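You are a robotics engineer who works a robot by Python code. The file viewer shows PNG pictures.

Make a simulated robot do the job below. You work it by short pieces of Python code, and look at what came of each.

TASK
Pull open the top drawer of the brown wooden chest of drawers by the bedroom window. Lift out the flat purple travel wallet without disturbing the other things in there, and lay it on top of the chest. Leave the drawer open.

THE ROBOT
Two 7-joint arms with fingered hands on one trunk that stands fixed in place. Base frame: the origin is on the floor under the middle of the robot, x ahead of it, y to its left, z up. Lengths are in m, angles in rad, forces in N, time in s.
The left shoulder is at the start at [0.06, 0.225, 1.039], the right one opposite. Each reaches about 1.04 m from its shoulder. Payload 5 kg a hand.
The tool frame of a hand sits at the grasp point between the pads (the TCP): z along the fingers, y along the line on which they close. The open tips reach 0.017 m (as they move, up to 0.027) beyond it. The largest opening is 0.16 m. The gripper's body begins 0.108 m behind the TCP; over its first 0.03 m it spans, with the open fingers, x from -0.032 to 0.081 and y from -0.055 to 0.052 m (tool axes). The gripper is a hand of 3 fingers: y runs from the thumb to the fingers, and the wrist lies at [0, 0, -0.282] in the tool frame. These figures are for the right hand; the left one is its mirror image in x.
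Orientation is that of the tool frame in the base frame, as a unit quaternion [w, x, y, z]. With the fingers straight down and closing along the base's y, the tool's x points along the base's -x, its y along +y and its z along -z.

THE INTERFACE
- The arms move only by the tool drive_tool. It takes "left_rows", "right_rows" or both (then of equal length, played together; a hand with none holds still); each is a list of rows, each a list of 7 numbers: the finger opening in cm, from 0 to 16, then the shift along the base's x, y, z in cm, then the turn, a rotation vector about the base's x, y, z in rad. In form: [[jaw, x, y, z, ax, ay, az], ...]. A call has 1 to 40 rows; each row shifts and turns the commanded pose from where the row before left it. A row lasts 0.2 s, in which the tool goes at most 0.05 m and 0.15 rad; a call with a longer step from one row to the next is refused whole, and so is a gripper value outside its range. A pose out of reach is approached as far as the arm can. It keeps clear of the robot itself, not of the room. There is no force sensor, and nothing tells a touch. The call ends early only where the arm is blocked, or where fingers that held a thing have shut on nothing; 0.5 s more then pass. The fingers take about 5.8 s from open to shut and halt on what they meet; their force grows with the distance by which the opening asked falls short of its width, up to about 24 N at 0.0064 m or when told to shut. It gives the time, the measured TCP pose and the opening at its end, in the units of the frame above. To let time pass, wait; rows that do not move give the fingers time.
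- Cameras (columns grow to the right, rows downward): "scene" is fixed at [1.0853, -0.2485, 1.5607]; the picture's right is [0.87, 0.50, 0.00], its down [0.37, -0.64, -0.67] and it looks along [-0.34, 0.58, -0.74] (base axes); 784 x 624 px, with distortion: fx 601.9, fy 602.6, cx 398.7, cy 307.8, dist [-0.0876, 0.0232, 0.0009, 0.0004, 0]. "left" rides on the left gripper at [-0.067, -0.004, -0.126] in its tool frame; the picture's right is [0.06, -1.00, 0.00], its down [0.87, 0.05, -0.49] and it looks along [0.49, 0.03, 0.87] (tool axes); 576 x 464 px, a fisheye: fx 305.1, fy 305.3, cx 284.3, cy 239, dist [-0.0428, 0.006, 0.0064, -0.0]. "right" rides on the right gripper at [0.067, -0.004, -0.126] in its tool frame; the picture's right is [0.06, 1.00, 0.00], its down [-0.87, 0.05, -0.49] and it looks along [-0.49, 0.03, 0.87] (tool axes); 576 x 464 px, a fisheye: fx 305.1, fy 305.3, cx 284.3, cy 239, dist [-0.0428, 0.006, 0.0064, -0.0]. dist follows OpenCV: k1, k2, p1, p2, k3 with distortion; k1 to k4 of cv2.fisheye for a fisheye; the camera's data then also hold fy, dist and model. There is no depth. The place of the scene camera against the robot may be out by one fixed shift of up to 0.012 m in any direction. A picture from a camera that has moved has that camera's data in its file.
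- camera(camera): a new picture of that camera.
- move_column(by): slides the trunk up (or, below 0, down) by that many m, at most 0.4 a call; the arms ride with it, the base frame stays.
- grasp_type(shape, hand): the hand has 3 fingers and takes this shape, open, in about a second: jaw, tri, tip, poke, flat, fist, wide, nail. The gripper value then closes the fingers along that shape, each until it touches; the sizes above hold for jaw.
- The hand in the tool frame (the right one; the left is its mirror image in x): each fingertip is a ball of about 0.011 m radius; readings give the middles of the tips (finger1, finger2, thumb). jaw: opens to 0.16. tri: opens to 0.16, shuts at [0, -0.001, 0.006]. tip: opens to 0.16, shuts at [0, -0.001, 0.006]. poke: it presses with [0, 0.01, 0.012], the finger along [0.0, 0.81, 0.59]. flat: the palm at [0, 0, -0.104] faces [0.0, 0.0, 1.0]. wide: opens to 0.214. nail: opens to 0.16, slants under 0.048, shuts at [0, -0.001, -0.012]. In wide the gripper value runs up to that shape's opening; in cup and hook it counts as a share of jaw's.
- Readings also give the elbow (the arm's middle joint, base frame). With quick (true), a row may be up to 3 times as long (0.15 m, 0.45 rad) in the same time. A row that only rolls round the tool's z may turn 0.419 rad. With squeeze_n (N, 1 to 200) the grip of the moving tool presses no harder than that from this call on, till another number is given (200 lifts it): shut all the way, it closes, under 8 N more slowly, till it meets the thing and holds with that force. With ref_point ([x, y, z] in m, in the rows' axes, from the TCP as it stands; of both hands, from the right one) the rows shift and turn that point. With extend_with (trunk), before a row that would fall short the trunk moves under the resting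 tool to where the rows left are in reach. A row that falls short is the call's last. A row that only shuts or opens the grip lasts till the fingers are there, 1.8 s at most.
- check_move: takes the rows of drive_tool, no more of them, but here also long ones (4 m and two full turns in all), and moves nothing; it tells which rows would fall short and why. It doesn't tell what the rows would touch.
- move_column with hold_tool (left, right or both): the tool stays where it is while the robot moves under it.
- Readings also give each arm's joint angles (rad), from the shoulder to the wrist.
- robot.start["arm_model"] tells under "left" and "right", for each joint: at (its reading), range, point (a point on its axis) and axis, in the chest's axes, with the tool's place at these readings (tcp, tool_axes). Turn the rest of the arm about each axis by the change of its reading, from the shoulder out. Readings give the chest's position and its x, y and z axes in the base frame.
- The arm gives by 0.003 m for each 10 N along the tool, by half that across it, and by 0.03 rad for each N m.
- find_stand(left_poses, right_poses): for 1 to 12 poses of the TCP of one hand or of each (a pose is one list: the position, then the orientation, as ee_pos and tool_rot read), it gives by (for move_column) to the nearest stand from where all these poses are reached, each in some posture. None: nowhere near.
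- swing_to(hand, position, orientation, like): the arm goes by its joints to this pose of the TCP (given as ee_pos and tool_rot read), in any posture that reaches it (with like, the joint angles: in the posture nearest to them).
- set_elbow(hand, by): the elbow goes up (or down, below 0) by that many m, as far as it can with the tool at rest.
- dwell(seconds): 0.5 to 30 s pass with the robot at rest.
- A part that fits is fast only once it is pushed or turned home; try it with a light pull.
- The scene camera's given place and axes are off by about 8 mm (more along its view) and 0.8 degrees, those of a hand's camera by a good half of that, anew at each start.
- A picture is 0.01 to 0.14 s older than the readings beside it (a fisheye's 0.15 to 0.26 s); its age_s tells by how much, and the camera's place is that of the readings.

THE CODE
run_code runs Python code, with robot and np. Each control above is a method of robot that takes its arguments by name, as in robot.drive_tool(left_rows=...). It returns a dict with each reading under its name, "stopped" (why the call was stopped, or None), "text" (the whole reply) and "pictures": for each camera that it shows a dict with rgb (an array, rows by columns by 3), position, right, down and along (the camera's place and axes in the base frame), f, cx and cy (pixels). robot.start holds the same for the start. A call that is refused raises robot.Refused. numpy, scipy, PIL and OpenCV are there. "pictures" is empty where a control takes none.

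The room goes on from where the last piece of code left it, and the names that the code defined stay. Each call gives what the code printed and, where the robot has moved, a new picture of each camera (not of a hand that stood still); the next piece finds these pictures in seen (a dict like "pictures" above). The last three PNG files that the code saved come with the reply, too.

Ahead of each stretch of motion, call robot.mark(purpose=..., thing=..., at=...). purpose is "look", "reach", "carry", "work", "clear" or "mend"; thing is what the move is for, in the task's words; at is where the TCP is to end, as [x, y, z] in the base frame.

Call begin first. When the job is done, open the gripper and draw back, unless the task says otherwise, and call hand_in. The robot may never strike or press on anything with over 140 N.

Request:
begin()

```text
The code runs in /workdir/runs/start0.
time_s: 0.0
left_ee_pos: [0.5622, 0.5149, 0.9482]
left_tool_rot: [-0.001, 0.0, 1.0, 0.001]
left_gripper_width: 0.1598
left_shape: jaw
left_fingertips: [[-0.0148, 0.0914, 0.0061], [0.0147, 0.0911, 0.0066], [-0.0001, -0.0922, 0.0055]]
left_joint angles: [0.291, 0.408, -0.14, 1.489, -0.665, 1.321, 0.895]
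left_elbow: [0.2453, 0.4011, 1.3498]
right_ee_pos: [0.53, 0.0443, 1.0112]
right_tool_rot: [0.001, 0.0, 1.0, 0.001]
right_gripper_width: 0.1601
right_shape: jaw
right_fingertips: [[0.0145, 0.0901, 0.0067], [-0.0148, 0.0899, 0.0069], [-0.0002, -0.0922, 0.0053]]
right_joint angles: [-0.625, 0.613, 0.002, 1.538, -0.717, 1.443, -1.222]
right_elbow: [0.2699, -0.1852, 1.3812]
trunk travel left (down, up): [-0.427, 0.163]
chest position: [-0.0005, 0.0, 1.0395]
chest axes: [[1.0, 0.0, -0.0001], [0.0, 1.0, -0.0001], [0.0001, 0.0001, 1.0]]
at 0 s; pictures: scene, right, left
```

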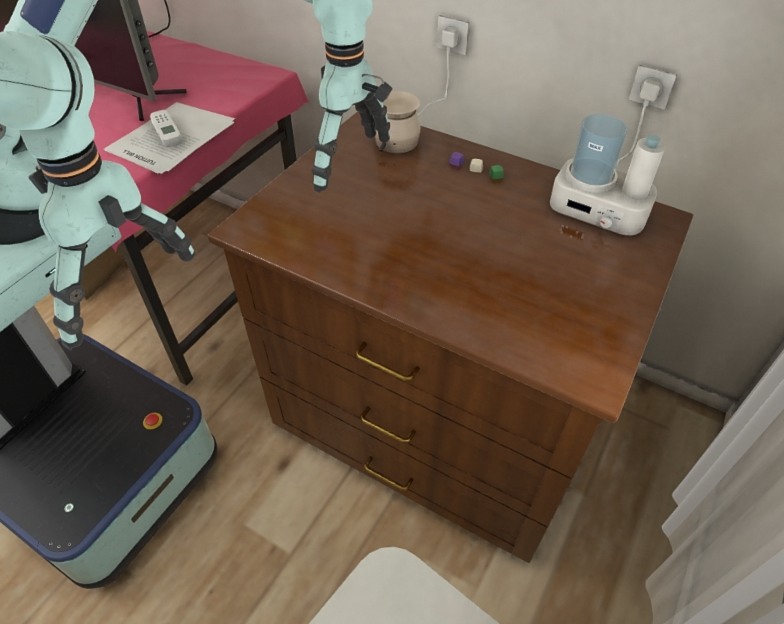

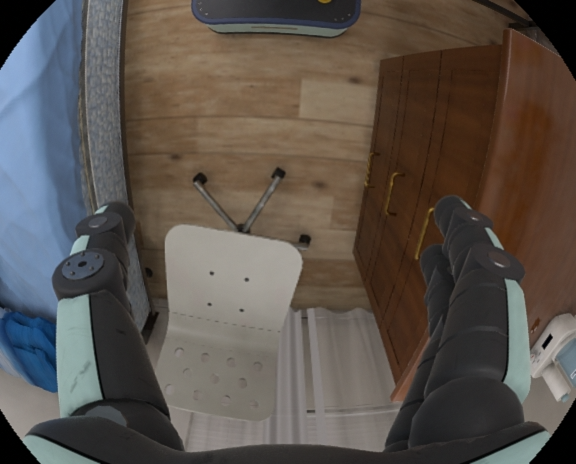

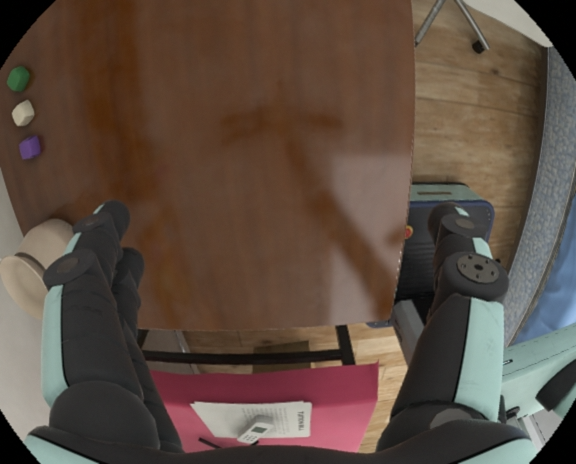

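```python
import cv2, json
from PIL import Image
from scipy.spatial.transform import Rotation as Rot
S=robot.start
print(S.keys())
for k,p in S['pictures'].items():
    print(k,{a:(b if a!='rgb' else b.shape) for a,b in p.items()})
print(json.dumps(S['arm_model'],default=lambda o: np.array(o).tolist()))
for k in ['scene','right','left']:
    im=Image.fromarray(S['pictures'][k]['rgb']); im.resize((im.width*2,im.height*2),Image.LANCZOS).save(k+'0.png')
```

```text
dict_keys(['stopped', 'text', 'time_s', 'left_ee_pos', 'left_tool_rot', 'left_gripper_width', 'left_shape', 'left_fingertips', 'left_joint angles', 'left_elbow', 'right_ee_pos', 'right_tool_rot', 'right_gripper_width', 'right_shape', 'right_fingertips', 'right_joint angles', 'right_elbow', 'trunk travel left (down, up)', 'chest position', 'chest axes', 'pictures', 'arm_model'])
scene {'position': array([ 1.0853, -0.2485,  1.5607]), 'right': array([0.8667, 0.4989, 0.    ]), 'down': array([ 0.3695, -0.642 , -0.6718]), 'along': array([-0.3351,  0.5822, -0.7407]), 'f': 601.9, 'cx': 398.7, 'cy': 307.8, 'fy': 602.6, 'dist': array([-0.0876,  0.0232,  0.0009,  0.0004,  0.    ]), 'model': 'radial', 'age_s': 0.093, 'rgb': (624, 784, 3)}
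right {'position': array([0.463 , 0.0399, 1.1354]), 'right': array([-6.210e-02,  9.981e-01, -1.000e-04]), 'down': array([0.8689, 0.0541, 0.492 ]), 'along': array([ 0.4911,  0.0304, -0.8705]), 'f': 305.1, 'cx': 284.3, 'cy': 239.0, 'fy': 305.3, 'dist': array([-0.0428,  0.006 ,  0.0064, -0.    ]), 'model': 'fisheye', 'age_s': 0.194, 'rgb': (464, 576, 3)}
left {'position': array([0.6283, 0.5115, 1.0749]), 'right': array([-6.250e-02, -9.981e-01, -4.000e-04]), 'down': array([-0.8692,  0.0542,  0.4915]), 'along': array([-0.4905,  0.0311, -0.8708]), 'f': 305.1, 'cx': 284.3, 'cy': 239.0, 'fy': 305.3, 'dist': array([-0.0428,  0.006 ,  0.0064, -0.    ]), 'model': 'fisheye', 'age_s': 0.25, 'rgb': (464, 576, 3)}
{"left": {"at": [0.2913, 0.40858, -0.14032, 1.48807, -0.6641, 1.32104, 0.89553], "range": [[-2.25147, 2.25147], [-1.46608, 2.05949], [-2.56563, 2.56563], [0.03491, 2.56563], [-2.86234, 2.86234], [-2.86234, 2.86234], [-3.00197, 3.00197]], "point": [[0.0599, 0.1661, -0.1603], [0.0599, 0.2247, 0.0001], [0.1058, 0.2755, 0.0993], [0.2451, 0.4033, 0.311], [0.3543, 0.4494, 0.2954], [0.5606, 0.5143, 0.1908], [0.5606, 0.5143, 0.1208]], "axis": [[-0.0001, 0.3428, 0.9394], [-0.2872, 0.8998, -0.3284], [-0.3806, -0.4218, -0.823], [-0.4073, 0.8754, -0.2603], [-0.8589, -0.2701, 0.4352], [-0.5414, 0.6758, 0.5002], [-0.0002, -0.0002, 1.0]], "slides": [false, false, false, false, false, false, false], "tcp": [0.5607, 0.5144, -0.091], "tool_axes": [[-1.0, 0.0, -0.0002], [0.0, 1.0, 0.0002], [0.0002, 0.0002, -1.0]]}, "right": {"at": [-0.62483, 0.61226, 0.00122, 1.53694, -0.71646, 1.44269, -1.22138], "range": [[-2.25147, 2.25147], [-1.46608, 2.05949], [-2.56563, 2.56563], [0.03491, 2.56563], [-2.86234, 2.86234], [-2.86234, 2.86234], [-3.00197, 3.00197]], "point": [[0.0599, -0.1664, -0.1604], [0.0599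, -0.225, 0.0001], [0.1161, -0.2207, 0.1066], [0.2729, -0.1857, 0.3406], [0.3669, -0.1119, 0.3364], [0.5299, 0.0439, 0.2535], [0.53, 0.0439, 0.1835]], "axis": [[0.0001, 0.343, -0.9393], [-0.5849, 0.7619, 0.2782], [0.466, 0.035, 0.8841], [-0.5857, 0.7611, 0.2786], [0.6785, 0.6485, -0.3451], [-0.2952, 0.814, -0.5004], [0.0012, 0.0002, -1.0]], "slides": [false, false, false, false, false, false, false], "tcp": [0.5302, 0.044, -0.0282], "tool_axes": [[-1.0, 0.0009, -0.0012], [0.0009, 1.0, 0.0002], [0.0012, 0.0002, -1.0]]}}
at 0 s; pictures: scene0.png, right0.png, left0.png
```

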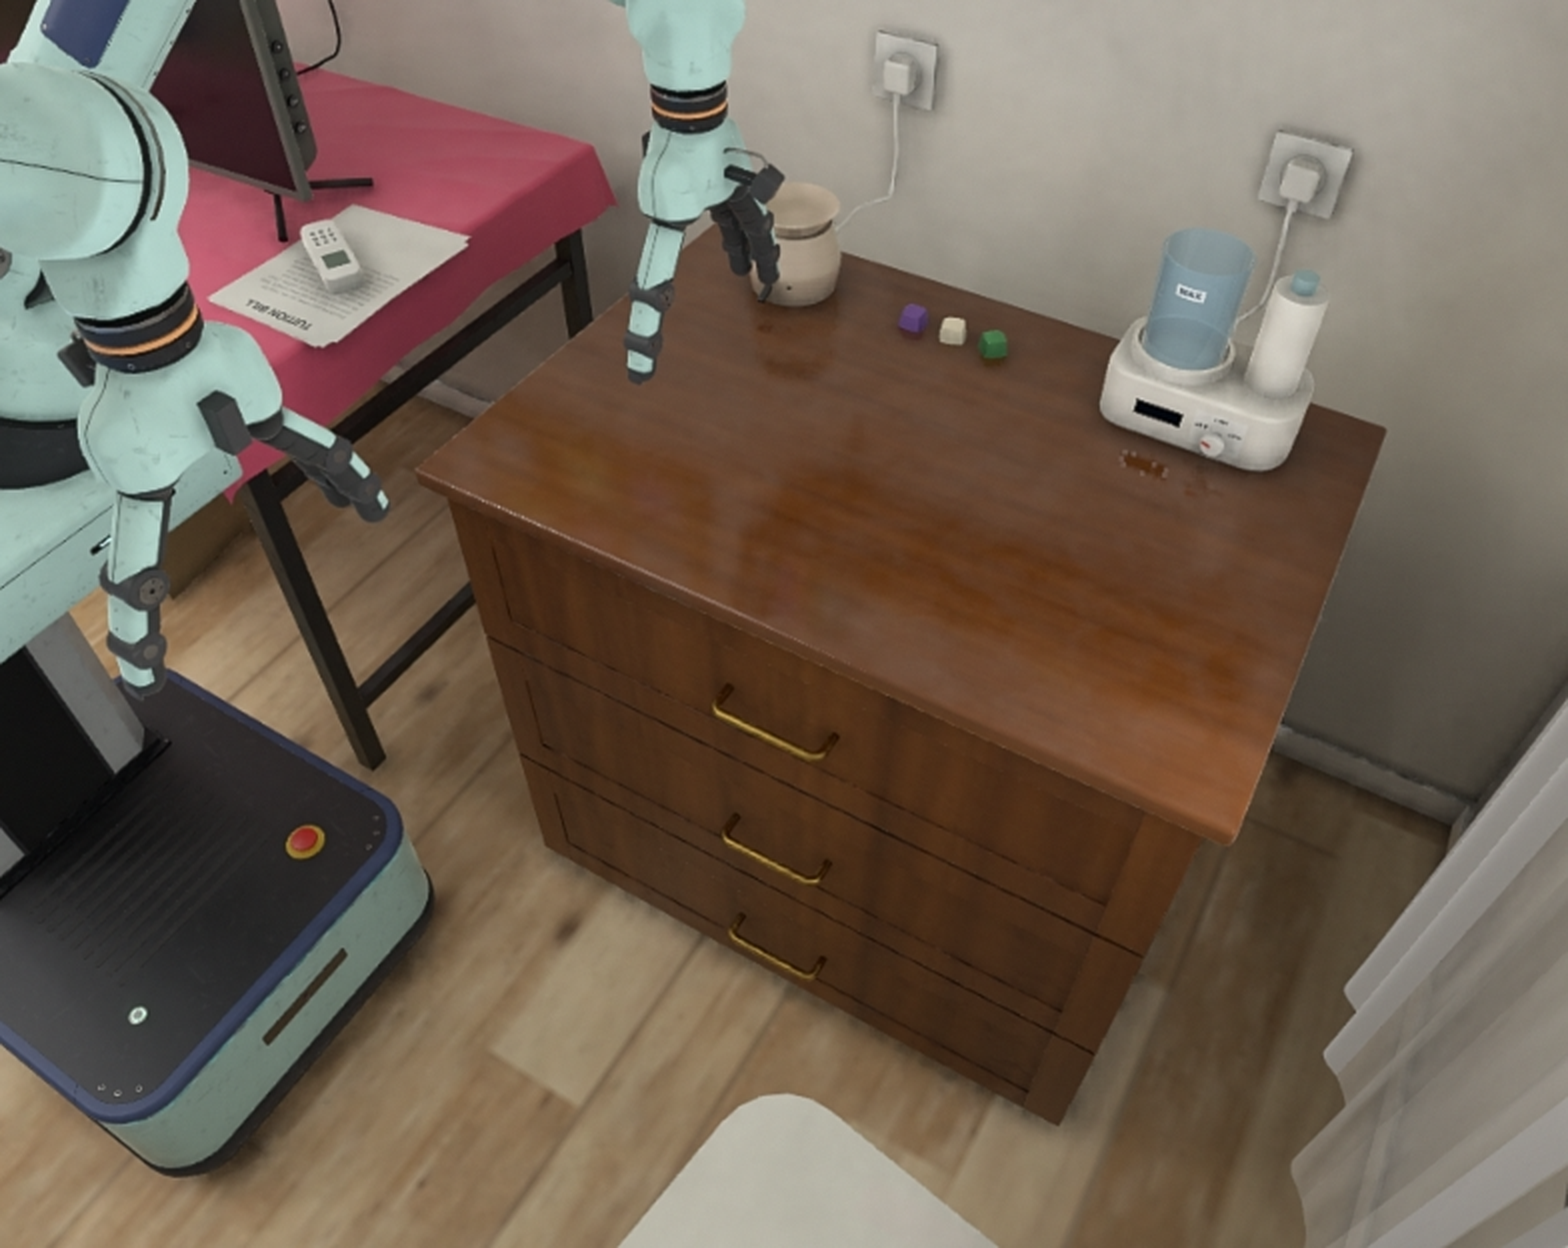

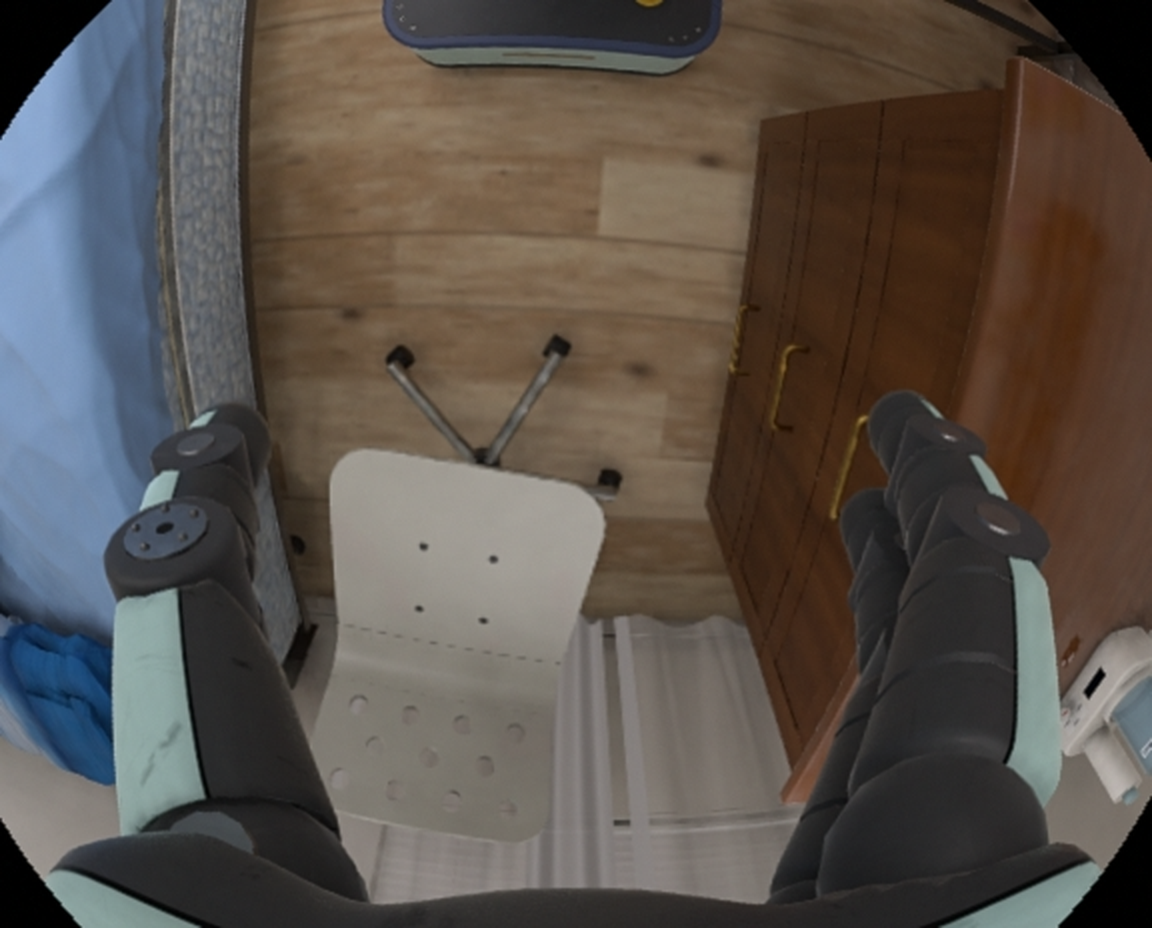

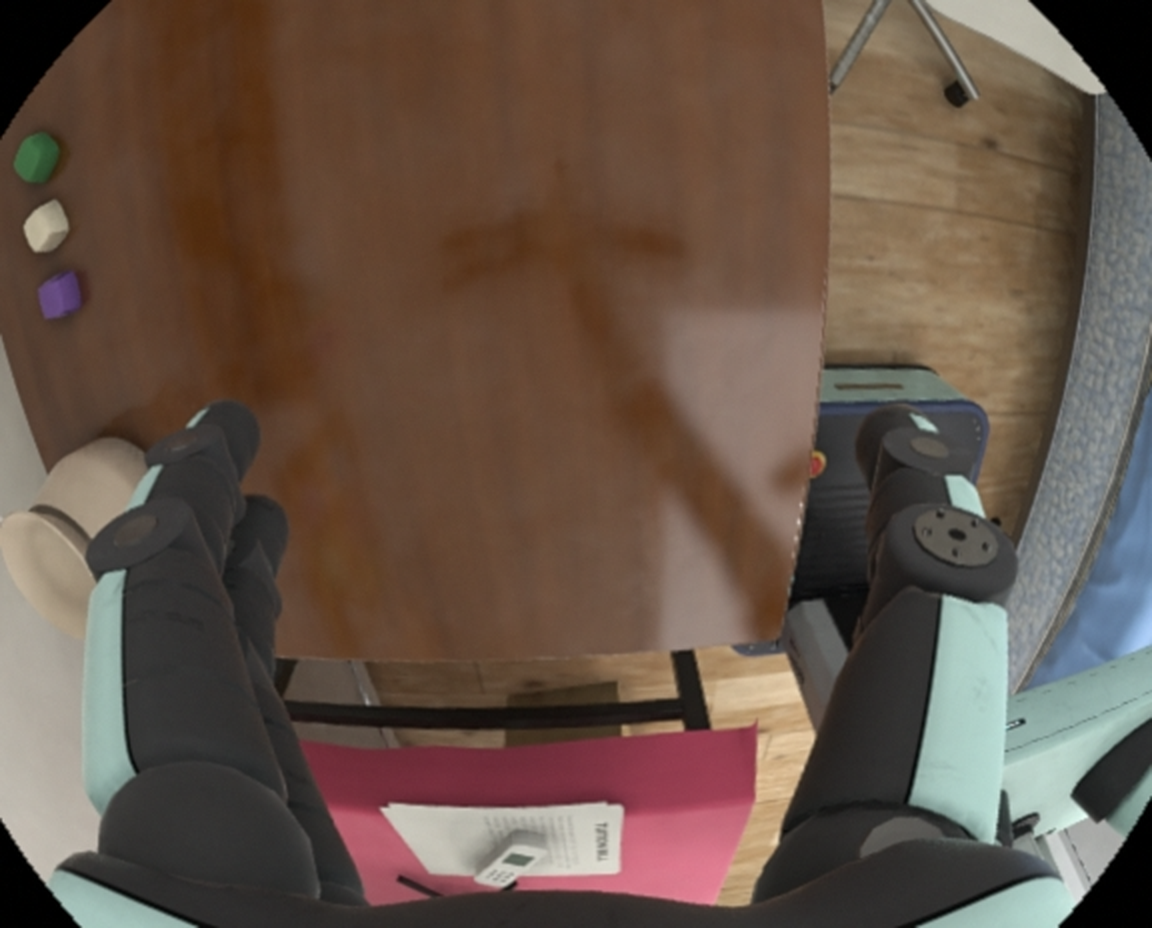

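```python
def Kof(p): return np.array([[p['f'],0,p['cx']],[0,p['fy'],p['cy']],[0,0,1.]])
def Rof(p): return np.array([p['right'],p['down'],p['along']]).T
def ray(p,uv):
    uv=np.array(uv,float).reshape(1,1,2)
    if p['model']=='fisheye': n=cv2.fisheye.undistortPoints(uv,Kof(p),np.array(p['dist'],float))
    else: n=cv2.undistortPoints(uv,Kof(p),np.array(p['dist'],float))
    d=Rof(p)@np.array([*n.ravel(),1.]); return np.array(p['position'],float),d/np.linalg.norm(d)
def proj(p,X):
    X=np.array(X,float).reshape(-1,3); c=(X-p['position'])@np.linalg.inv(Rof(p)).T
    if p['model']=='fisheye': u,_=cv2.fisheye.projectPoints(c.reshape(-1,1,3),np.zeros(3),np.zeros(3),Kof(p),np.array(p['dist'],float))
    else: u,_=cv2.projectPoints(c,np.zeros(3),np.zeros(3),Kof(p),np.array(p['dist'],float))
    return u.reshape(-1,2)
def tri(obs):
    A=np.zeros((3,3));b=np.zeros(3);rs=[]
    for p,uv in obs:
        o,d=ray(p,uv);M=np.eye(3)-np.outer(d,d);A+=M;b+=M@o;rs.append((o,M))
    X=np.linalg.solve(A,b); return X,[round(float(np.linalg.norm(M@(X-o))),4) for o,M in rs]
def onz(p,uv,z):
    o,d=ray(p,uv); return o+d*(z-o[2])/d[2]
def ony(p,uv,y):
    o,d=ray(p,uv); return o+d*(y-o[1])/d[1]
def crop(p,box,s,name,gamma=1.0,grid=None):
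    x0,y0,x1,y1=box
    a=p['rgb'][y0:y1,x0:x1]
    a=(255*(a/255.)**gamma).astype(np.uint8)
    a=cv2.resize(a,None,fx=s,fy=s,interpolation=cv2.INTER_CUBIC)
    if grid:
        for x in range((x0//grid+1)*grid,x1,grid):
            X=int((x-x0+.5)*s); cv2.line(a,(X,0),(X,8),(255,255,0),1); cv2.putText(a,str(x),(X-12,20),0,0.4,(255,255,0),1)
        for y in range((y0//grid+1)*grid,y1,grid):
            Y=int((y-y0+.5)*s); cv2.line(a,(0,Y),(8,Y),(255,255,0),1); cv2.putText(a,str(y),(10,Y+4),0,0.4,(255,255,0),1)
    Image.fromarray(a).save(name)
P0=S['pictures']
np.set_printoptions(precision=4,suppress=True)
s,r,l=P0['scene'],P0['right'],P0['left']
h=lambda x,y:((x-.5)/2,(y-.5)/2)
print('top near-left corner',tri([(s,h(417,469)),(r,h(1019,58)),(l,h(779,640))]))
print('top far corner',tri([(s,h(1237,836)),(r,h(786,802))]))
print('floor near',tri([(s,h(548,846)),(r,h(761,121))]))
print('floor far',tri([(s,h(1058,1123)),(r,h(706,503))]))
print('purple cube',tri([(s,h(913,319)),(l,h(60,295))]))
print('white cube',tri([(s,h(953,330)),(l,h(46,227))]))
print('green',tri([(s,h(992,345)),(l,h(37,158))]))
crop(s,(330,320,450,510),7,'a.png',0.8,10)
crop(r,(350,140,460,280),9,'b.png',0.7,10)
```

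```text
top near-left corner (array([0.2939, 0.3649, 0.7548]), [0.011, 0.0103, 0.0046])
top far corner (array([1.1349, 0.3582, 0.76  ]), [0.0054, 0.0054])
floor near (array([0.3369, 0.352 , 0.0982]), [0.0039, 0.0039])
floor far (array([1.1061, 0.3633, 0.0652]), [0.0049, 0.0049])
purple cube (array([0.6176, 0.8343, 0.7803]), [0.0058, 0.0058])
white cube (array([0.6654, 0.838 , 0.7789]), [0.0048, 0.0048])
green (array([0.7137, 0.8389, 0.7762]), [0.0057, 0.0057])
at 0 s; pictures: a.png, b.png
```

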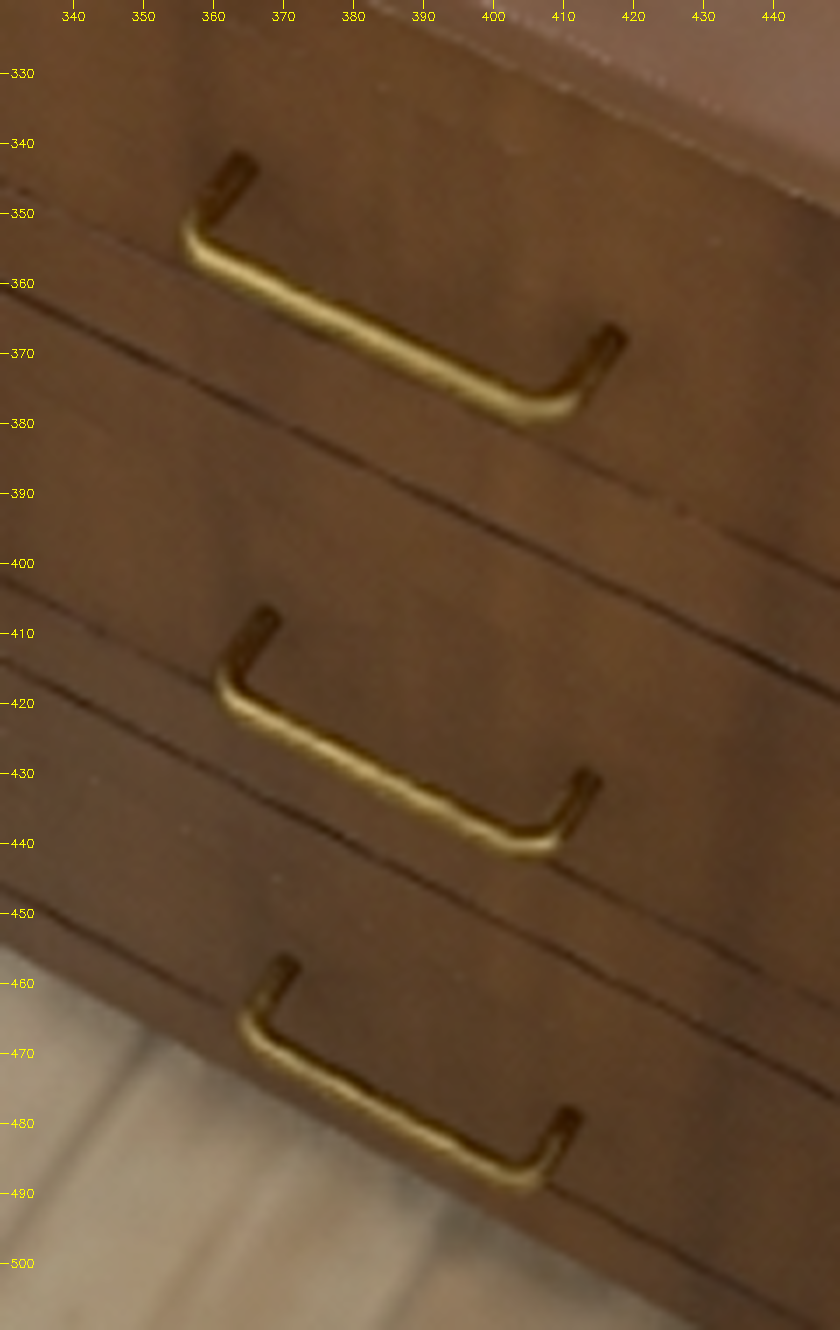

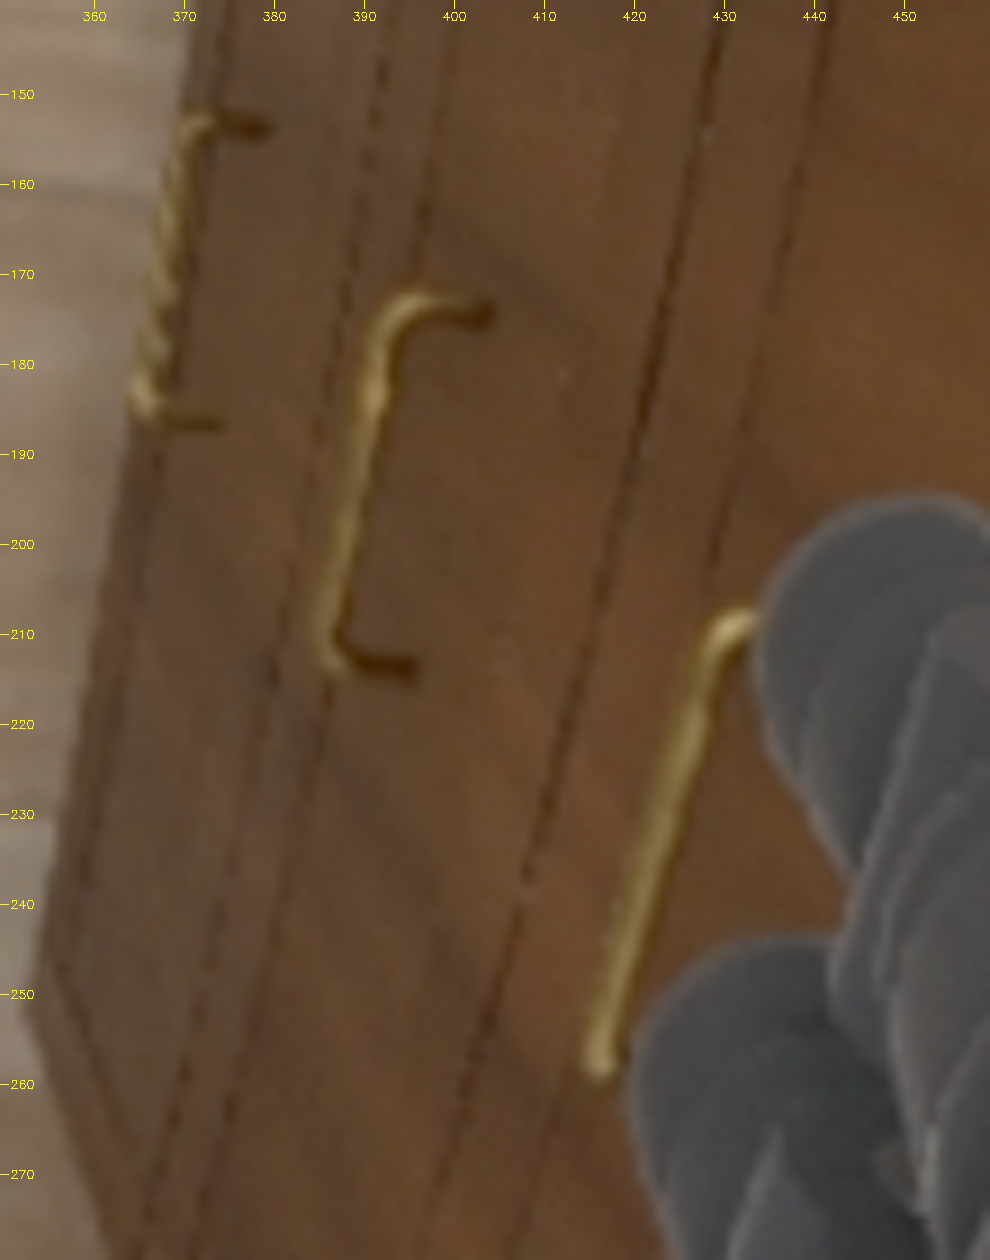

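```python
pairs={'m_f0':((368,407.5),(403.5,174.5)),'m_f1':((413.8,430.5),(395.3,213.7)),'b_f0':((371,457),(379,153.8)),'b_f1':((411.3,478.7),(373.8,186.8)),
't_c0':((357.3,354),(430,210)),'t_c1':((408,378.3),(416,258)),'m_c0':((362,418.5),(393.5,174.5)),'m_c1':((406,440.3),(386.7,212.5)),'b_c0':((365.3,467),(371,153.8)),'b_c1':((404.7,488.3),(365.5,185))}
for k,(a,b) in pairs.items(): print(k,tri([(s,a),(r,b)]))
def Rq(q): return Rot.from_quat([q[1],q[2],q[3],q[0]])
def qR(R): q=R.as_quat(); return [q[3],q[0],q[1],q[2]]
def tips(st,hand): return np.array(st[hand+'_ee_pos'])+Rq(st[hand+'_tool_rot']).apply(np.array(st[hand+'_fingertips']))
def overlay(p,pts,box,sc,name,rad=None,gamma=.8):
    x0,y0,x1,y1=box
    a=(255*(p['rgb'][y0:y1,x0:x1]/255.)**gamma).astype(np.uint8); a=cv2.resize(a,None,fx=sc,fy=sc,interpolation=cv2.INTER_CUBIC)
    for X in pts:
        u=proj(p,X)[0]; c=(int((u[0]-x0+.5)*sc),int((u[1]-y0+.5)*sc))
        cv2.circle(a,c,2,(255,0,0),-1)
        if rad: cv2.circle(a,c,int(rad*p['f']/np.linalg.norm(X-p['position'])*sc),(255,255,0),1)
    Image.fromarray(a).save(name)
T=np.vstack([tips(S,'left'),tips(S,'right')]); print(proj(s,T))
overlay(s,T,(40,100,420,370),4,'a.png',.011)
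overlay(r,T[3:],(0,150,576,350),3,'b.png',.011)
overlay(l,T[:3],(0,150,576,350),3,'c.png',.011)
```

```text
m_f0 (array([0.6575, 0.3595, 0.4153]), [0.0024, 0.0024])
m_f1 (array([0.7733, 0.3624, 0.4091]), [0.0025, 0.0025])
b_f0 (array([0.6579, 0.358 , 0.1902]), [0.0033, 0.0033])
b_f1 (array([0.7746, 0.3584, 0.1888]), [0.0041, 0.0041])
t_c0 (array([0.6597, 0.3322, 0.6412]), [0.0017, 0.0017])
t_c1 (array([0.7714, 0.3337, 0.6379]), [0.0021, 0.0021])
m_c0 (array([0.6609, 0.3301, 0.4146]), [0.0036, 0.0036])
m_c1 (array([0.7709, 0.3338, 0.4105]), [0.004, 0.004])
b_c0 (array([0.6606, 0.3285, 0.1913]), [0.0049, 0.0049])
b_c1 (array([0.7723, 0.3293, 0.1854]), [0.0038, 0.0038])
[[391.2221 137.3   ]
 [377.7785 133.4062]
 [329.4509 185.5503]
 [180.8309 248.1993]
 [196.2612 255.4332]
 [ 85.1584 340.0246]]
at 0 s; pictures: a.png, b.png, c.png
```

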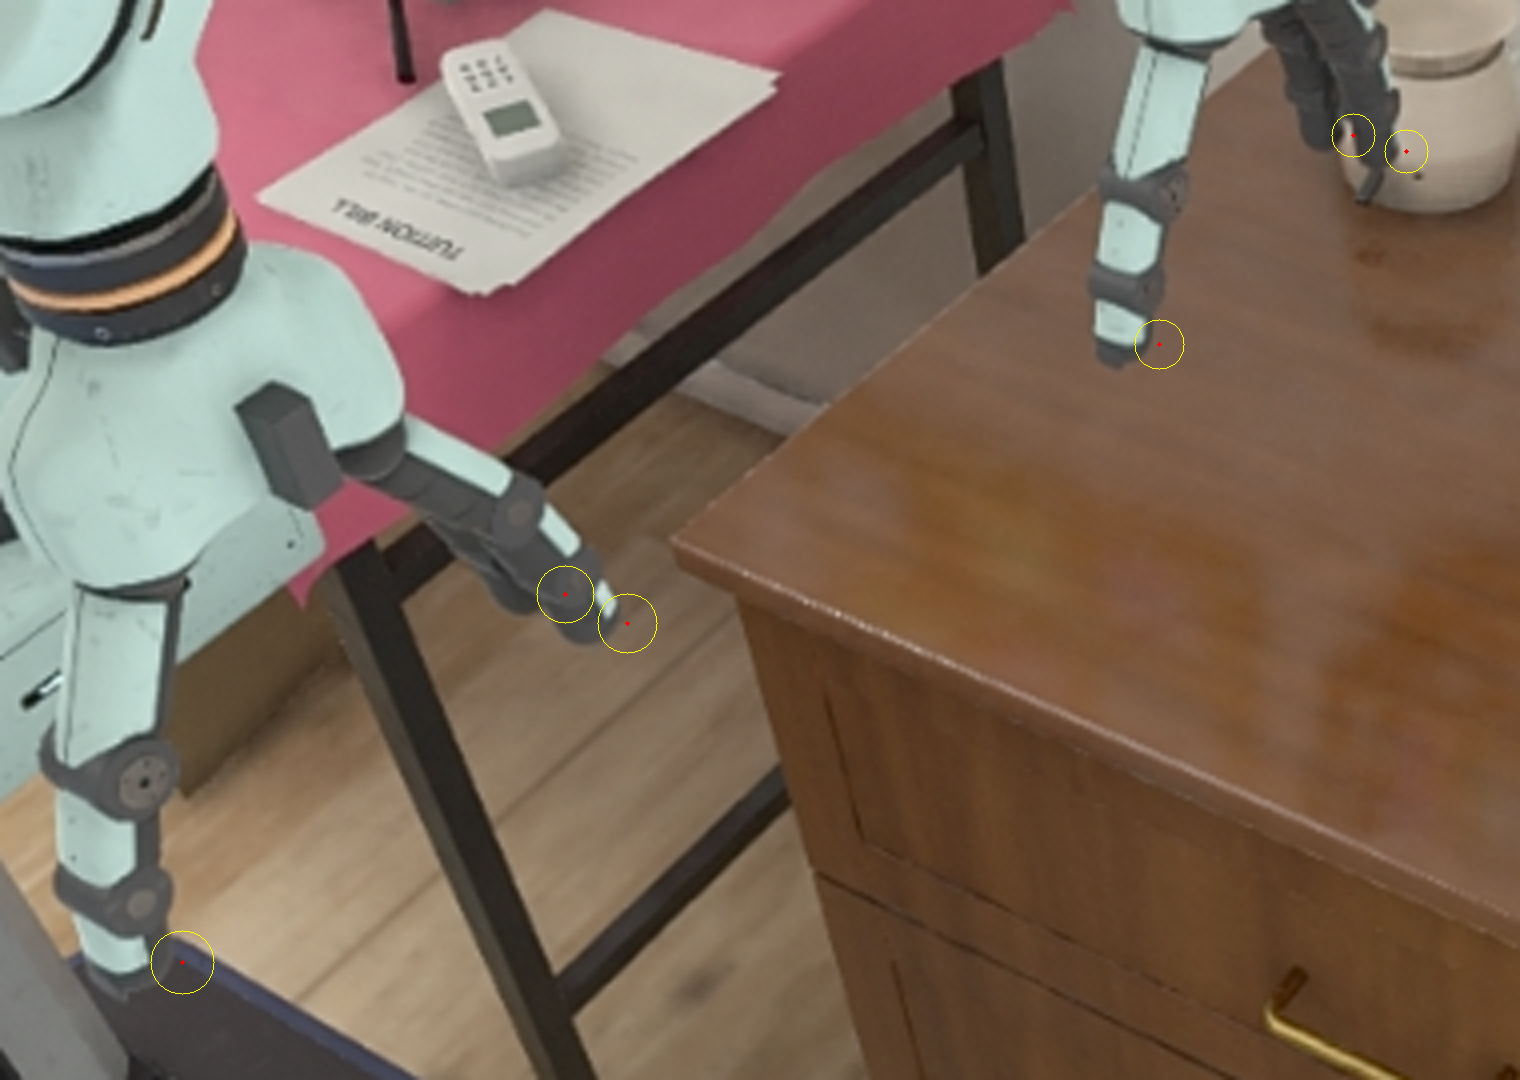

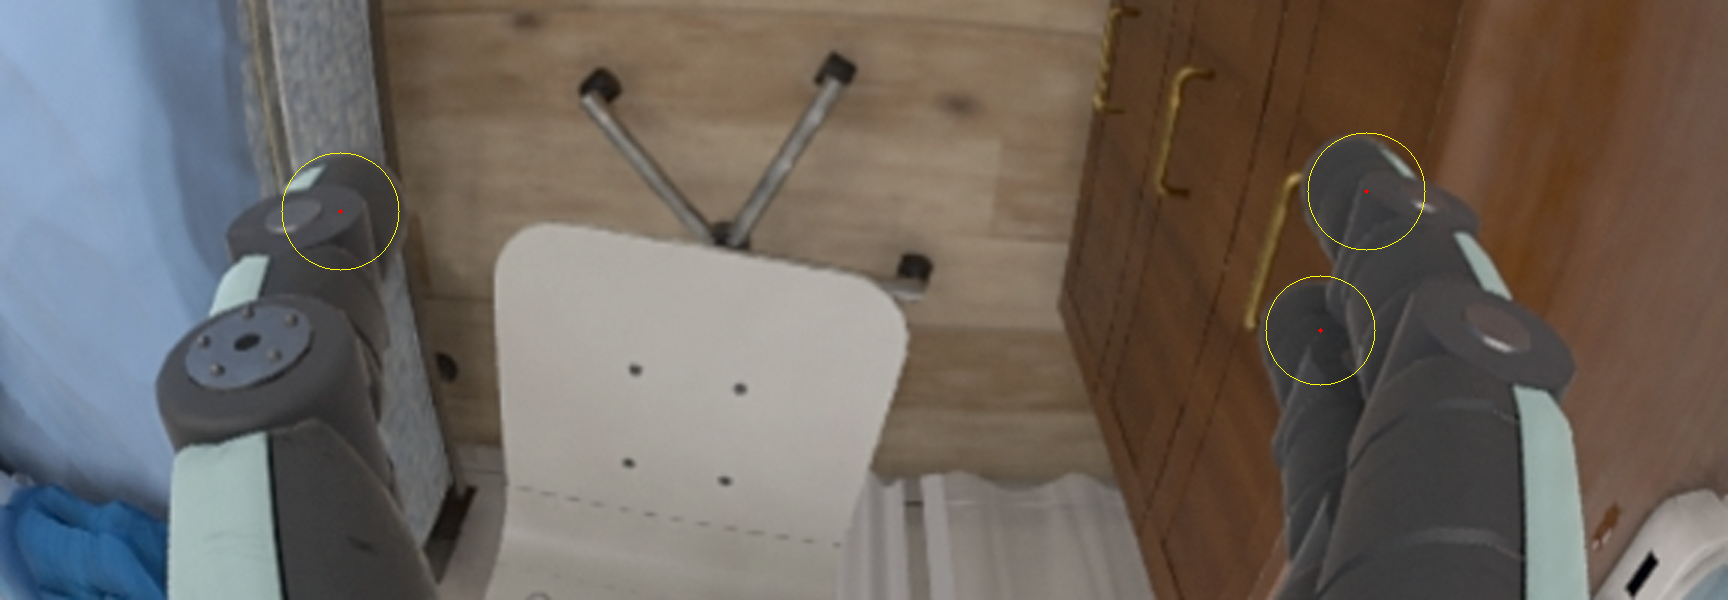

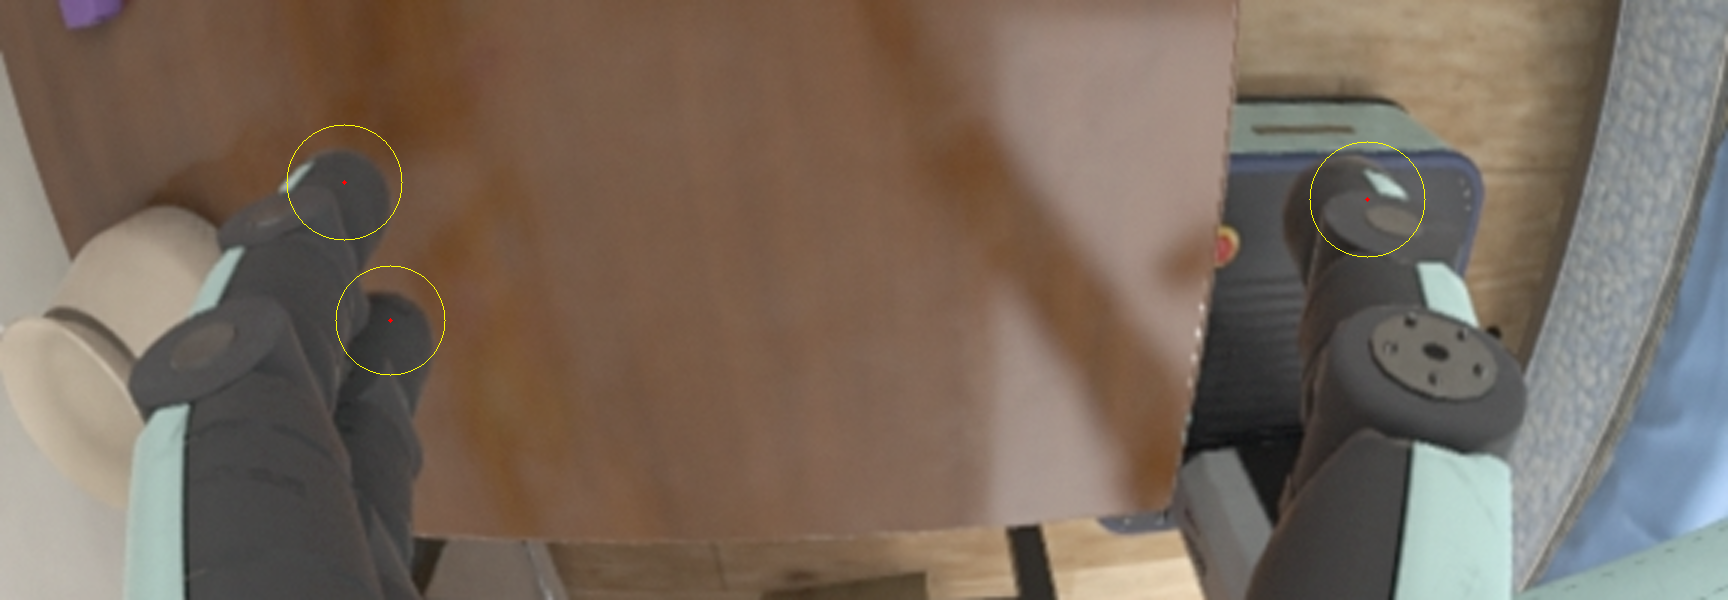

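```python
from scipy.optimize import least_squares
CAMS=['scene','right','left']
corr={c:np.zeros(6) for c in CAMS}
def fix(p,c,cv=None):
    cv=corr[c] if cv is None else cv
    R=Rof(p); U,_,Vt=np.linalg.svd(R); R=U@Vt
    R2=R@Rot.from_rotvec(cv[3:]).as_matrix()
    q=dict(p); q['position']=np.array(p['position'])+R@cv[:3]; q['right'],q['down'],q['along']=R2.T
    return q
OBS=[] # name, cam, pic, uv, sigma
KNOWN=[]
for k,(a,b) in pairs.items(): OBS+= [(k,'scene',s,a,.8),(k,'right',r,b,.8)]
for k,a,b in [('pc',h(913,319),h(60,295)),('wc',h(953,330),h(46,227)),('gc',h(992,345),h(37,158))]: OBS+=[(k,'scene',s,a,.8),(k,'left',l,b,1)]
OBS+=[('c0','scene',s,h(417,469),1),('c0','right',r,h(1019,58),1.5),('c0','left',l,h(779,640),1.5),('c1','scene',s,h(1237,836),2),('c1','right',r,h(786,802),2),
('fn','scene',s,h(548,846),1),('fn','right',r,h(761,121),1),('ff','scene',s,h(1058,1123),1),('ff','right',r,h(706,503),1)]
for X,uv in zip(T,[(383.25,136.5),(370,132),(319.3,184.8),(171,246),(186.3,253.5),(69.5,340.8)]): KNOWN.append((X,'scene',s,uv,1.5))
for X,uv in zip(T[3:],[(451.8,213.5),(436.5,260.5),(116.5,220.2)]): KNOWN.append((X,'right',r,uv,3))
for X,uv in zip(T[:3],[(111.8,217.2),(126.5,263.5),(447.8,220.8)]): KNOWN.append((X,'left',l,uv,3))
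def cons(P):
    o=[]
    for a,b in [('m_f0','m_f1'),('b_f0','b_f1'),('t_c0','t_c1'),('m_c0','m_c1'),('b_c0','b_c1'),('pc','wc'),('pc','gc'),('fn','ff'),('c0','c1')]: o.append((P[a][2]-P[b][2])/.002)
    for a,b in [('m_f0','b_f0'),('m_f1','b_f1'),('t_c0','m_c0'),('t_c0','b_c0'),('t_c1','m_c1'),('t_c1','b_c1')]: o+=list((P[a][:2]-P[b][:2])/.001)
    return o
def BA(cons=cons,verbose=True):
    names=sorted({o[0] for o in OBS})
    X0=[tri([(fix(o[2],o[1]),o[3]) for o in OBS if o[0]==n])[0] for n in names]
    x0=np.concatenate([corr[c] for c in CAMS]+X0)
    def res(x):
        cv={c:x[6*i:6*i+6] for i,c in enumerate(CAMS)}; P={n:x[18+3*i:21+3*i] for i,n in enumerate(names)}
        o=[];cache={}
        def F(p,c):
            if id(p) not in cache: cache[id(p)]=fix(p,c,cv[c])
            return cache[id(p)]
        for n,c,p,uv,sg in OBS: o+=list((proj(F(p,c),P[n])[0]-uv)/sg)
        for X,c,p,uv,sg in KNOWN: o+=list((proj(F(p,c),X)[0]-uv)/sg)
        for c in CAMS:
            o+=list(cv[c][:3]/(.009 if c=='scene' else .003))+list(cv[c][3:]/(.01 if c=='scene' else .006))
        return np.array(o+cons(P))
    f=least_squares(res,x0,loss='soft_l1')
    for i,c in enumerate(CAMS): corr[c]=f.x[6*i:6*i+6]
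    P={n:f.x[18+3*i:21+3*i] for i,n in enumerate(names)}
    sd=np.sqrt(np.diag(np.linalg.inv(f.jac.T@f.jac)))
    if verbose:
        print('cost',f.cost,corr)
        for i,n in enumerate(names): print(n,P[n],sd[18+3*i:21+3*i])
        for i,o in enumerate(OBS+KNOWN):
            if np.abs(f.fun[2*i:2*i+2]).max()>1.5: print('res',o[0],o[1],f.fun[2*i:2*i+2]*o[4])
    return P
PT=BA()
sf,rf,lf=fix(s,'scene'),fix(r,'right'),fix(l,'left')
zt=PT['c0'][2]
for uv in [h(417,469),h(1237,836),h(1385,430),h(720,226)]: print(onz(sf,uv,zt))
print('chair',[onz(rf,h(*uv),.45) for uv in [(340,455),(600,490),(560,660)]], onz(sf,h(790,1093),.45))
print('bed',[onz(rf,h(*uv),.3) for uv in [(245,50),(250,300)]])
```

```text
cost 9.28516108853736 {'scene': array([ 0.009 , -0.0013,  0.0035, -0.0018,  0.0062, -0.0049]), 'right': array([-0.0001,  0.0003, -0.0033,  0.0027,  0.0027,  0.0053]), 'left': array([ 0.0023, -0.003 , -0.001 ,  0.0015,  0.0031,  0.003 ])}
b_c0 [0.6671 0.3492 0.1528] [0.0022 0.0032 0.0113]
b_c1 [0.7816 0.3488 0.1526] [0.0024 0.0035 0.0113]
b_f0 [0.6642 0.3798 0.1532] [0.0026 0.0039 0.0117]
b_f1 [0.7839 0.3797 0.1532] [0.0027 0.0041 0.0117]
c0 [0.301  0.3678 0.7567] [0.0033 0.0026 0.0038]
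c1 [1.1476 0.365  0.7566] [0.0047 0.0061 0.0042]
ff [1.1238 0.3811 0.0356] [0.0057 0.0067 0.0163]
fn [0.3258 0.3823 0.0356] [0.0065 0.0057 0.0164]
gc [0.7225 0.8542 0.7639] [0.0024 0.0074 0.006 ]
m_c0 [0.6673 0.349  0.3878] [0.0021 0.0031 0.0079]
m_c1 [0.7812 0.3493 0.3882] [0.0023 0.0034 0.0079]
m_f0 [0.6642 0.3798 0.3872] [0.0025 0.0039 0.0083]
m_f1 [0.7837 0.3797 0.3871] [0.0026 0.0041 0.0083]
pc [0.6224 0.8546 0.7638] [0.0028 0.0077 0.0061]
t_c0 [0.6671 0.3491 0.623 ] [0.002 0.003 0.005]
t_c1 [0.7814 0.3489 0.6229] [0.0022 0.0033 0.005 ]
wc [0.6725 0.8561 0.764 ] [0.0025 0.0077 0.0062]
res [ 0.5302 -0.0479  1.0057] scene [ 2.3949 -2.0534]
[0.3002 0.3699 0.7567]
[1.1478 0.3633 0.7567]
[1.1473 0.9447 0.7567]
[0.3119 0.9262 0.7567]
chair [array([ 0.8287, -0.2417,  0.45  ]), array([0.8623, 0.1072, 0.45  ]), array([1.1843, 0.0709, 0.45  ])] [0.8885 0.1147 0.45  ]
bed [array([ 0.2478, -0.439 ,  0.3   ]), array([ 0.6458, -0.4355,  0.3   ])]
at 0 s; pictures: none, as the robot has not moved
```

```python
AM=S['arm_model']
def fk(hand,q,chest):
    m=AM[hand]; R=Rot.identity(); t=np.zeros(3); pts=[]
    for i in range(7):
        p=np.array(m['point'][i]); a=np.array(m['axis'][i]); a/=np.linalg.norm(a)
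        pts.append(R.apply(p)+t+chest)
        Ri=Rot.from_rotvec(a*(q[i]-m['at'][i])); t=t+R.apply(p-Ri.apply(p)); R=R*Ri
    return R.apply(m['tcp'])+t+chest, R*Rot.from_matrix(np.array(m['tool_axes']).T), np.array(pts)
def ik(hand,pos,R,q0,chest):
    rg=np.array(AM[hand]['range'])
    def f(q):
        p,Rr,_=fk(hand,q,chest); return np.concatenate([(p-pos)*10,(Rr*R.inv()).as_rotvec()*3,(q-q0)*.02])
    o=least_squares(f,q0,bounds=(rg[:,0],rg[:,1])); return o.x,np.linalg.norm(o.fun[:3])/10
Rdown=Rq([0,0,1,0])
def Rh(pitch,yaw): # tool z toward +y, pitched down; then leaned toward +x about the closing axis
    return Rot.from_rotvec([np.radians(90-pitch),0,0])*Rdown*Rot.from_rotvec([0,-np.radians(yaw),0])
H=np.array([.724,.352,.623])
for pitch,yaw in [(0,0),(20,0),(20,10),(20,15),(20,20),(20,25),(30,20)]:
    R=Rh(pitch,yaw)
    o=robot.find_stand(right_poses=[list(H)+qR(R),list(H-[0,.35,0])+qR(R)])
    print(pitch,yaw,R.apply([0,0,1]),o['text'])
    for dz in (0,-.12):
        ch=np.array([0,0,1.0395+dz]); q,e=ik('right',H,R,np.array(S['right_joint angles']),ch); q2,e2=ik('right',H-[0,.35,0],R,q,ch)
        print('  ',dz,q.round(2),round(e,4),q2.round(2),round(e2,4),fk('right',q2,ch)[2][3])
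print('chair corner',tri([(sf,h(790,1093)),(rf,h(595,497))]))
```

```text
0 0 [ 0.  1. -0.] by: None
   0 [-0.22  2.06  0.03  0.3   1.11  1.22 -2.64] 0.0469 [ 0.26  1.97 -0.22  0.21  0.74  1.91 -2.86] 0.0143 [ 0.4009 -0.2534  0.8257]
   -0.12 [-0.18  2.02  0.89  0.21  0.13  1.22 -2.38] 0.015 [ 0.24  1.92  0.62  0.03 -0.16  2.06 -2.69] 0.0143 [ 0.4213 -0.2268  0.74  ]
20 0 [ 0.      0.9397 -0.342 ] by: None
   0 [-0.2   2.04  0.76  0.21 -0.02  1.   -2.16] 0.0259 [ 0.23  1.96  0.54  0.03 -0.25  1.79 -2.58] 0.0096 [ 0.4148 -0.2197  0.8476]
   -0.12 [-0.25  1.89  0.72  0.23 -0.06  1.11 -2.03] 0.0011 [ 0.46  1.45  0.68  1.04 -0.12  1.15 -2.28] 0.0 [ 0.4309 -0.3795  0.8829]
20 10 [ 0.1736  0.9254 -0.3368] by: -0.3
   0 [-0.21  2.06  0.7   0.23  0.2   0.84 -2.21] 0.0027 [ 0.53  1.62  0.61  1.03  0.1   0.9  -2.48] 0.0 [ 0.417  -0.3784  0.9308]
   -0.12 [ 0.01  1.8   1.    0.85 -0.31  0.48 -1.74] 0.0 [ 0.67  1.52  0.97  1.3  -0.39  0.77 -1.97] 0.0 [ 0.3942 -0.4374  0.8424]
20 15 [ 0.2588  0.9077 -0.3304] by: -0.3
   0 [-0.3   1.89  0.04  0.57 -1.44 -0.77  0.91] 0.0002 [ 0.2   1.48 -0.05  1.16 -1.49 -1.14  0.72] 0.0 [ 0.4549 -0.3014  1.0085]
   -0.12 [ 0.06  1.81  1.04  0.98 -0.47  0.28 -1.52] 0.0 [ 0.75  1.56  1.06  1.41 -0.54  0.61 -1.8 ] 0.0 [ 0.3767 -0.4543  0.82  ]
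20 20 [ 0.342   0.883  -0.3214] by: -0.3
   0 [-0.23  1.84  0.24  0.74 -1.4  -0.6   0.56] 0.0002 [ 0.29  1.46  0.1   1.27 -1.52 -0.97  0.53] 0.0 [ 0.4478 -0.3319  1.008 ]
   -0.12 [-0.15  1.59  0.47  1.08 -1.44 -0.37  0.32] 0.0001 [ 0.34  1.21  0.27  1.51 -1.66 -0.8   0.55] 0.0 [ 0.4298 -0.3747  0.9796]
20 25 [ 0.4226  0.8517 -0.31  ] by: -0.3
   0 [-0.13  1.86  0.5   0.85 -1.32 -0.43  0.11] 0.0001 [ 0.4   1.46  0.26  1.36 -1.54 -0.79  0.31] 0.0 [ 0.4351 -0.3666  0.9947]
   -0.12 [ 0.03  1.72  0.85  1.16 -0.63 -0.14 -0.98] 0.0 [ 0.4   1.21  0.35  1.6  -1.52 -0.69  0.31] 0.0 [ 0.4233 -0.3919  0.9742]
30 20 [ 0.342   0.8138 -0.4698] by: -0.2
   0 [-0.31  1.76  0.17  0.82 -1.47 -0.43  0.58] 0.0002 [ 0.22  1.37  0.06  1.37 -1.53 -0.78  0.43] 0.0 [ 0.4525 -0.3178  1.051 ]
   -0.12 [-0.09  1.6   0.7   1.09 -0.5   0.06 -1.06] 0.0 [ 0.69  1.4   0.93  1.57 -0.63  0.34 -1.48] 0.0 [ 0.3885 -0.4565  0.8842]
chair corner (array([0.8843, 0.1104, 0.4375]), [0.0082, 0.0082])
at 0 s; pictures: scene
```

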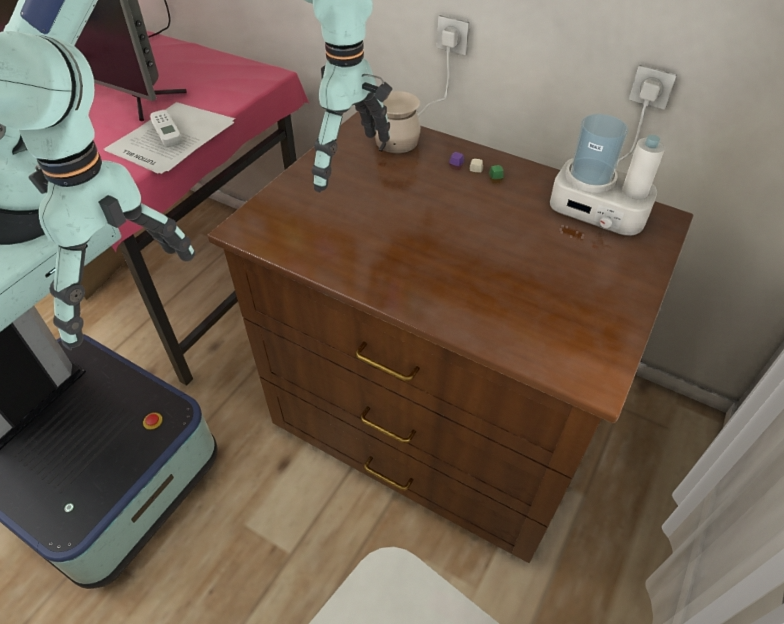

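```python
ST=S
def pose(hand): return np.array(ST[hand+'_ee_pos']),Rq(ST[hand+'_tool_rot'])
def seg(p0,R0,p1,R1,jaw): return [float(jaw)]+list((np.array(p1)-p0)*100)+list((R1*R0.inv()).as_rotvec())
p0,R0=pose('right')
for pitch,yaw in [(20,10),(20,15),(20,20),(25,20),(30,20),(25,25)]:
    R=Rh(pitch,yaw); pre=H-.08*R.apply([0,0,1])
    o=robot.check_move(right_rows=[seg(p0,R0,pre,R,4),seg(pre,R,H,R,4),seg(H,R,H-[0,.38,0],R,4)])
    print(pitch,yaw,o['text'])
for x in (.45,.6,.72,.8,.9):
    print(x,robot.find_stand(left_poses=[[x,.22,.53,0,0,1,0],[.55,.48,.85,0,0,1,0]])['text'])
```

```text
20 10 right hand would fall short: row 2 (row 2: joint 2 at its end (1 is at the shoulder); short by 0.005 m and 0.0 rad; another posture of the arm reaches the last pose; with extend_with the robot looks for a place from which the rows are in reach)
right fingertips at the last pose, as now bent (base frame): [[0.711, 0.012, 0.704], [0.74, 0.007, 0.706], [0.725, -0.055, 0.535]]
20 15 every row is in reach
right fingertips at the last pose, as now bent (base frame): [[0.712, 0.013, 0.704], [0.741, 0.005, 0.706], [0.725, -0.055, 0.535]]
20 20 every row is in reach
right fingertips at the last pose, as now bent (base frame): [[0.713, 0.014, 0.703], [0.741, 0.004, 0.707], [0.726, -0.055, 0.535]]
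25 20 every row is in reach
right fingertips at the last pose, as now bent (base frame): [[0.713, 0.021, 0.699], [0.741, 0.011, 0.704], [0.726, -0.063, 0.537]]
30 20 every row is in reach
right fingertips at the last pose, as now bent (base frame): [[0.713, 0.027, 0.695], [0.741, 0.018, 0.7], [0.726, -0.07, 0.541]]
25 25 every row is in reach
right fingertips at the last pose, as now bent (base frame): [[0.714, 0.021, 0.699], [0.741, 0.01, 0.704], [0.726, -0.063, 0.538]]
0.45 by: 0.0
0.6 by: 0.0
0.72 by: -0.1
0.8 by: None
0.9 by: None
at 0 s; pictures: scene
```

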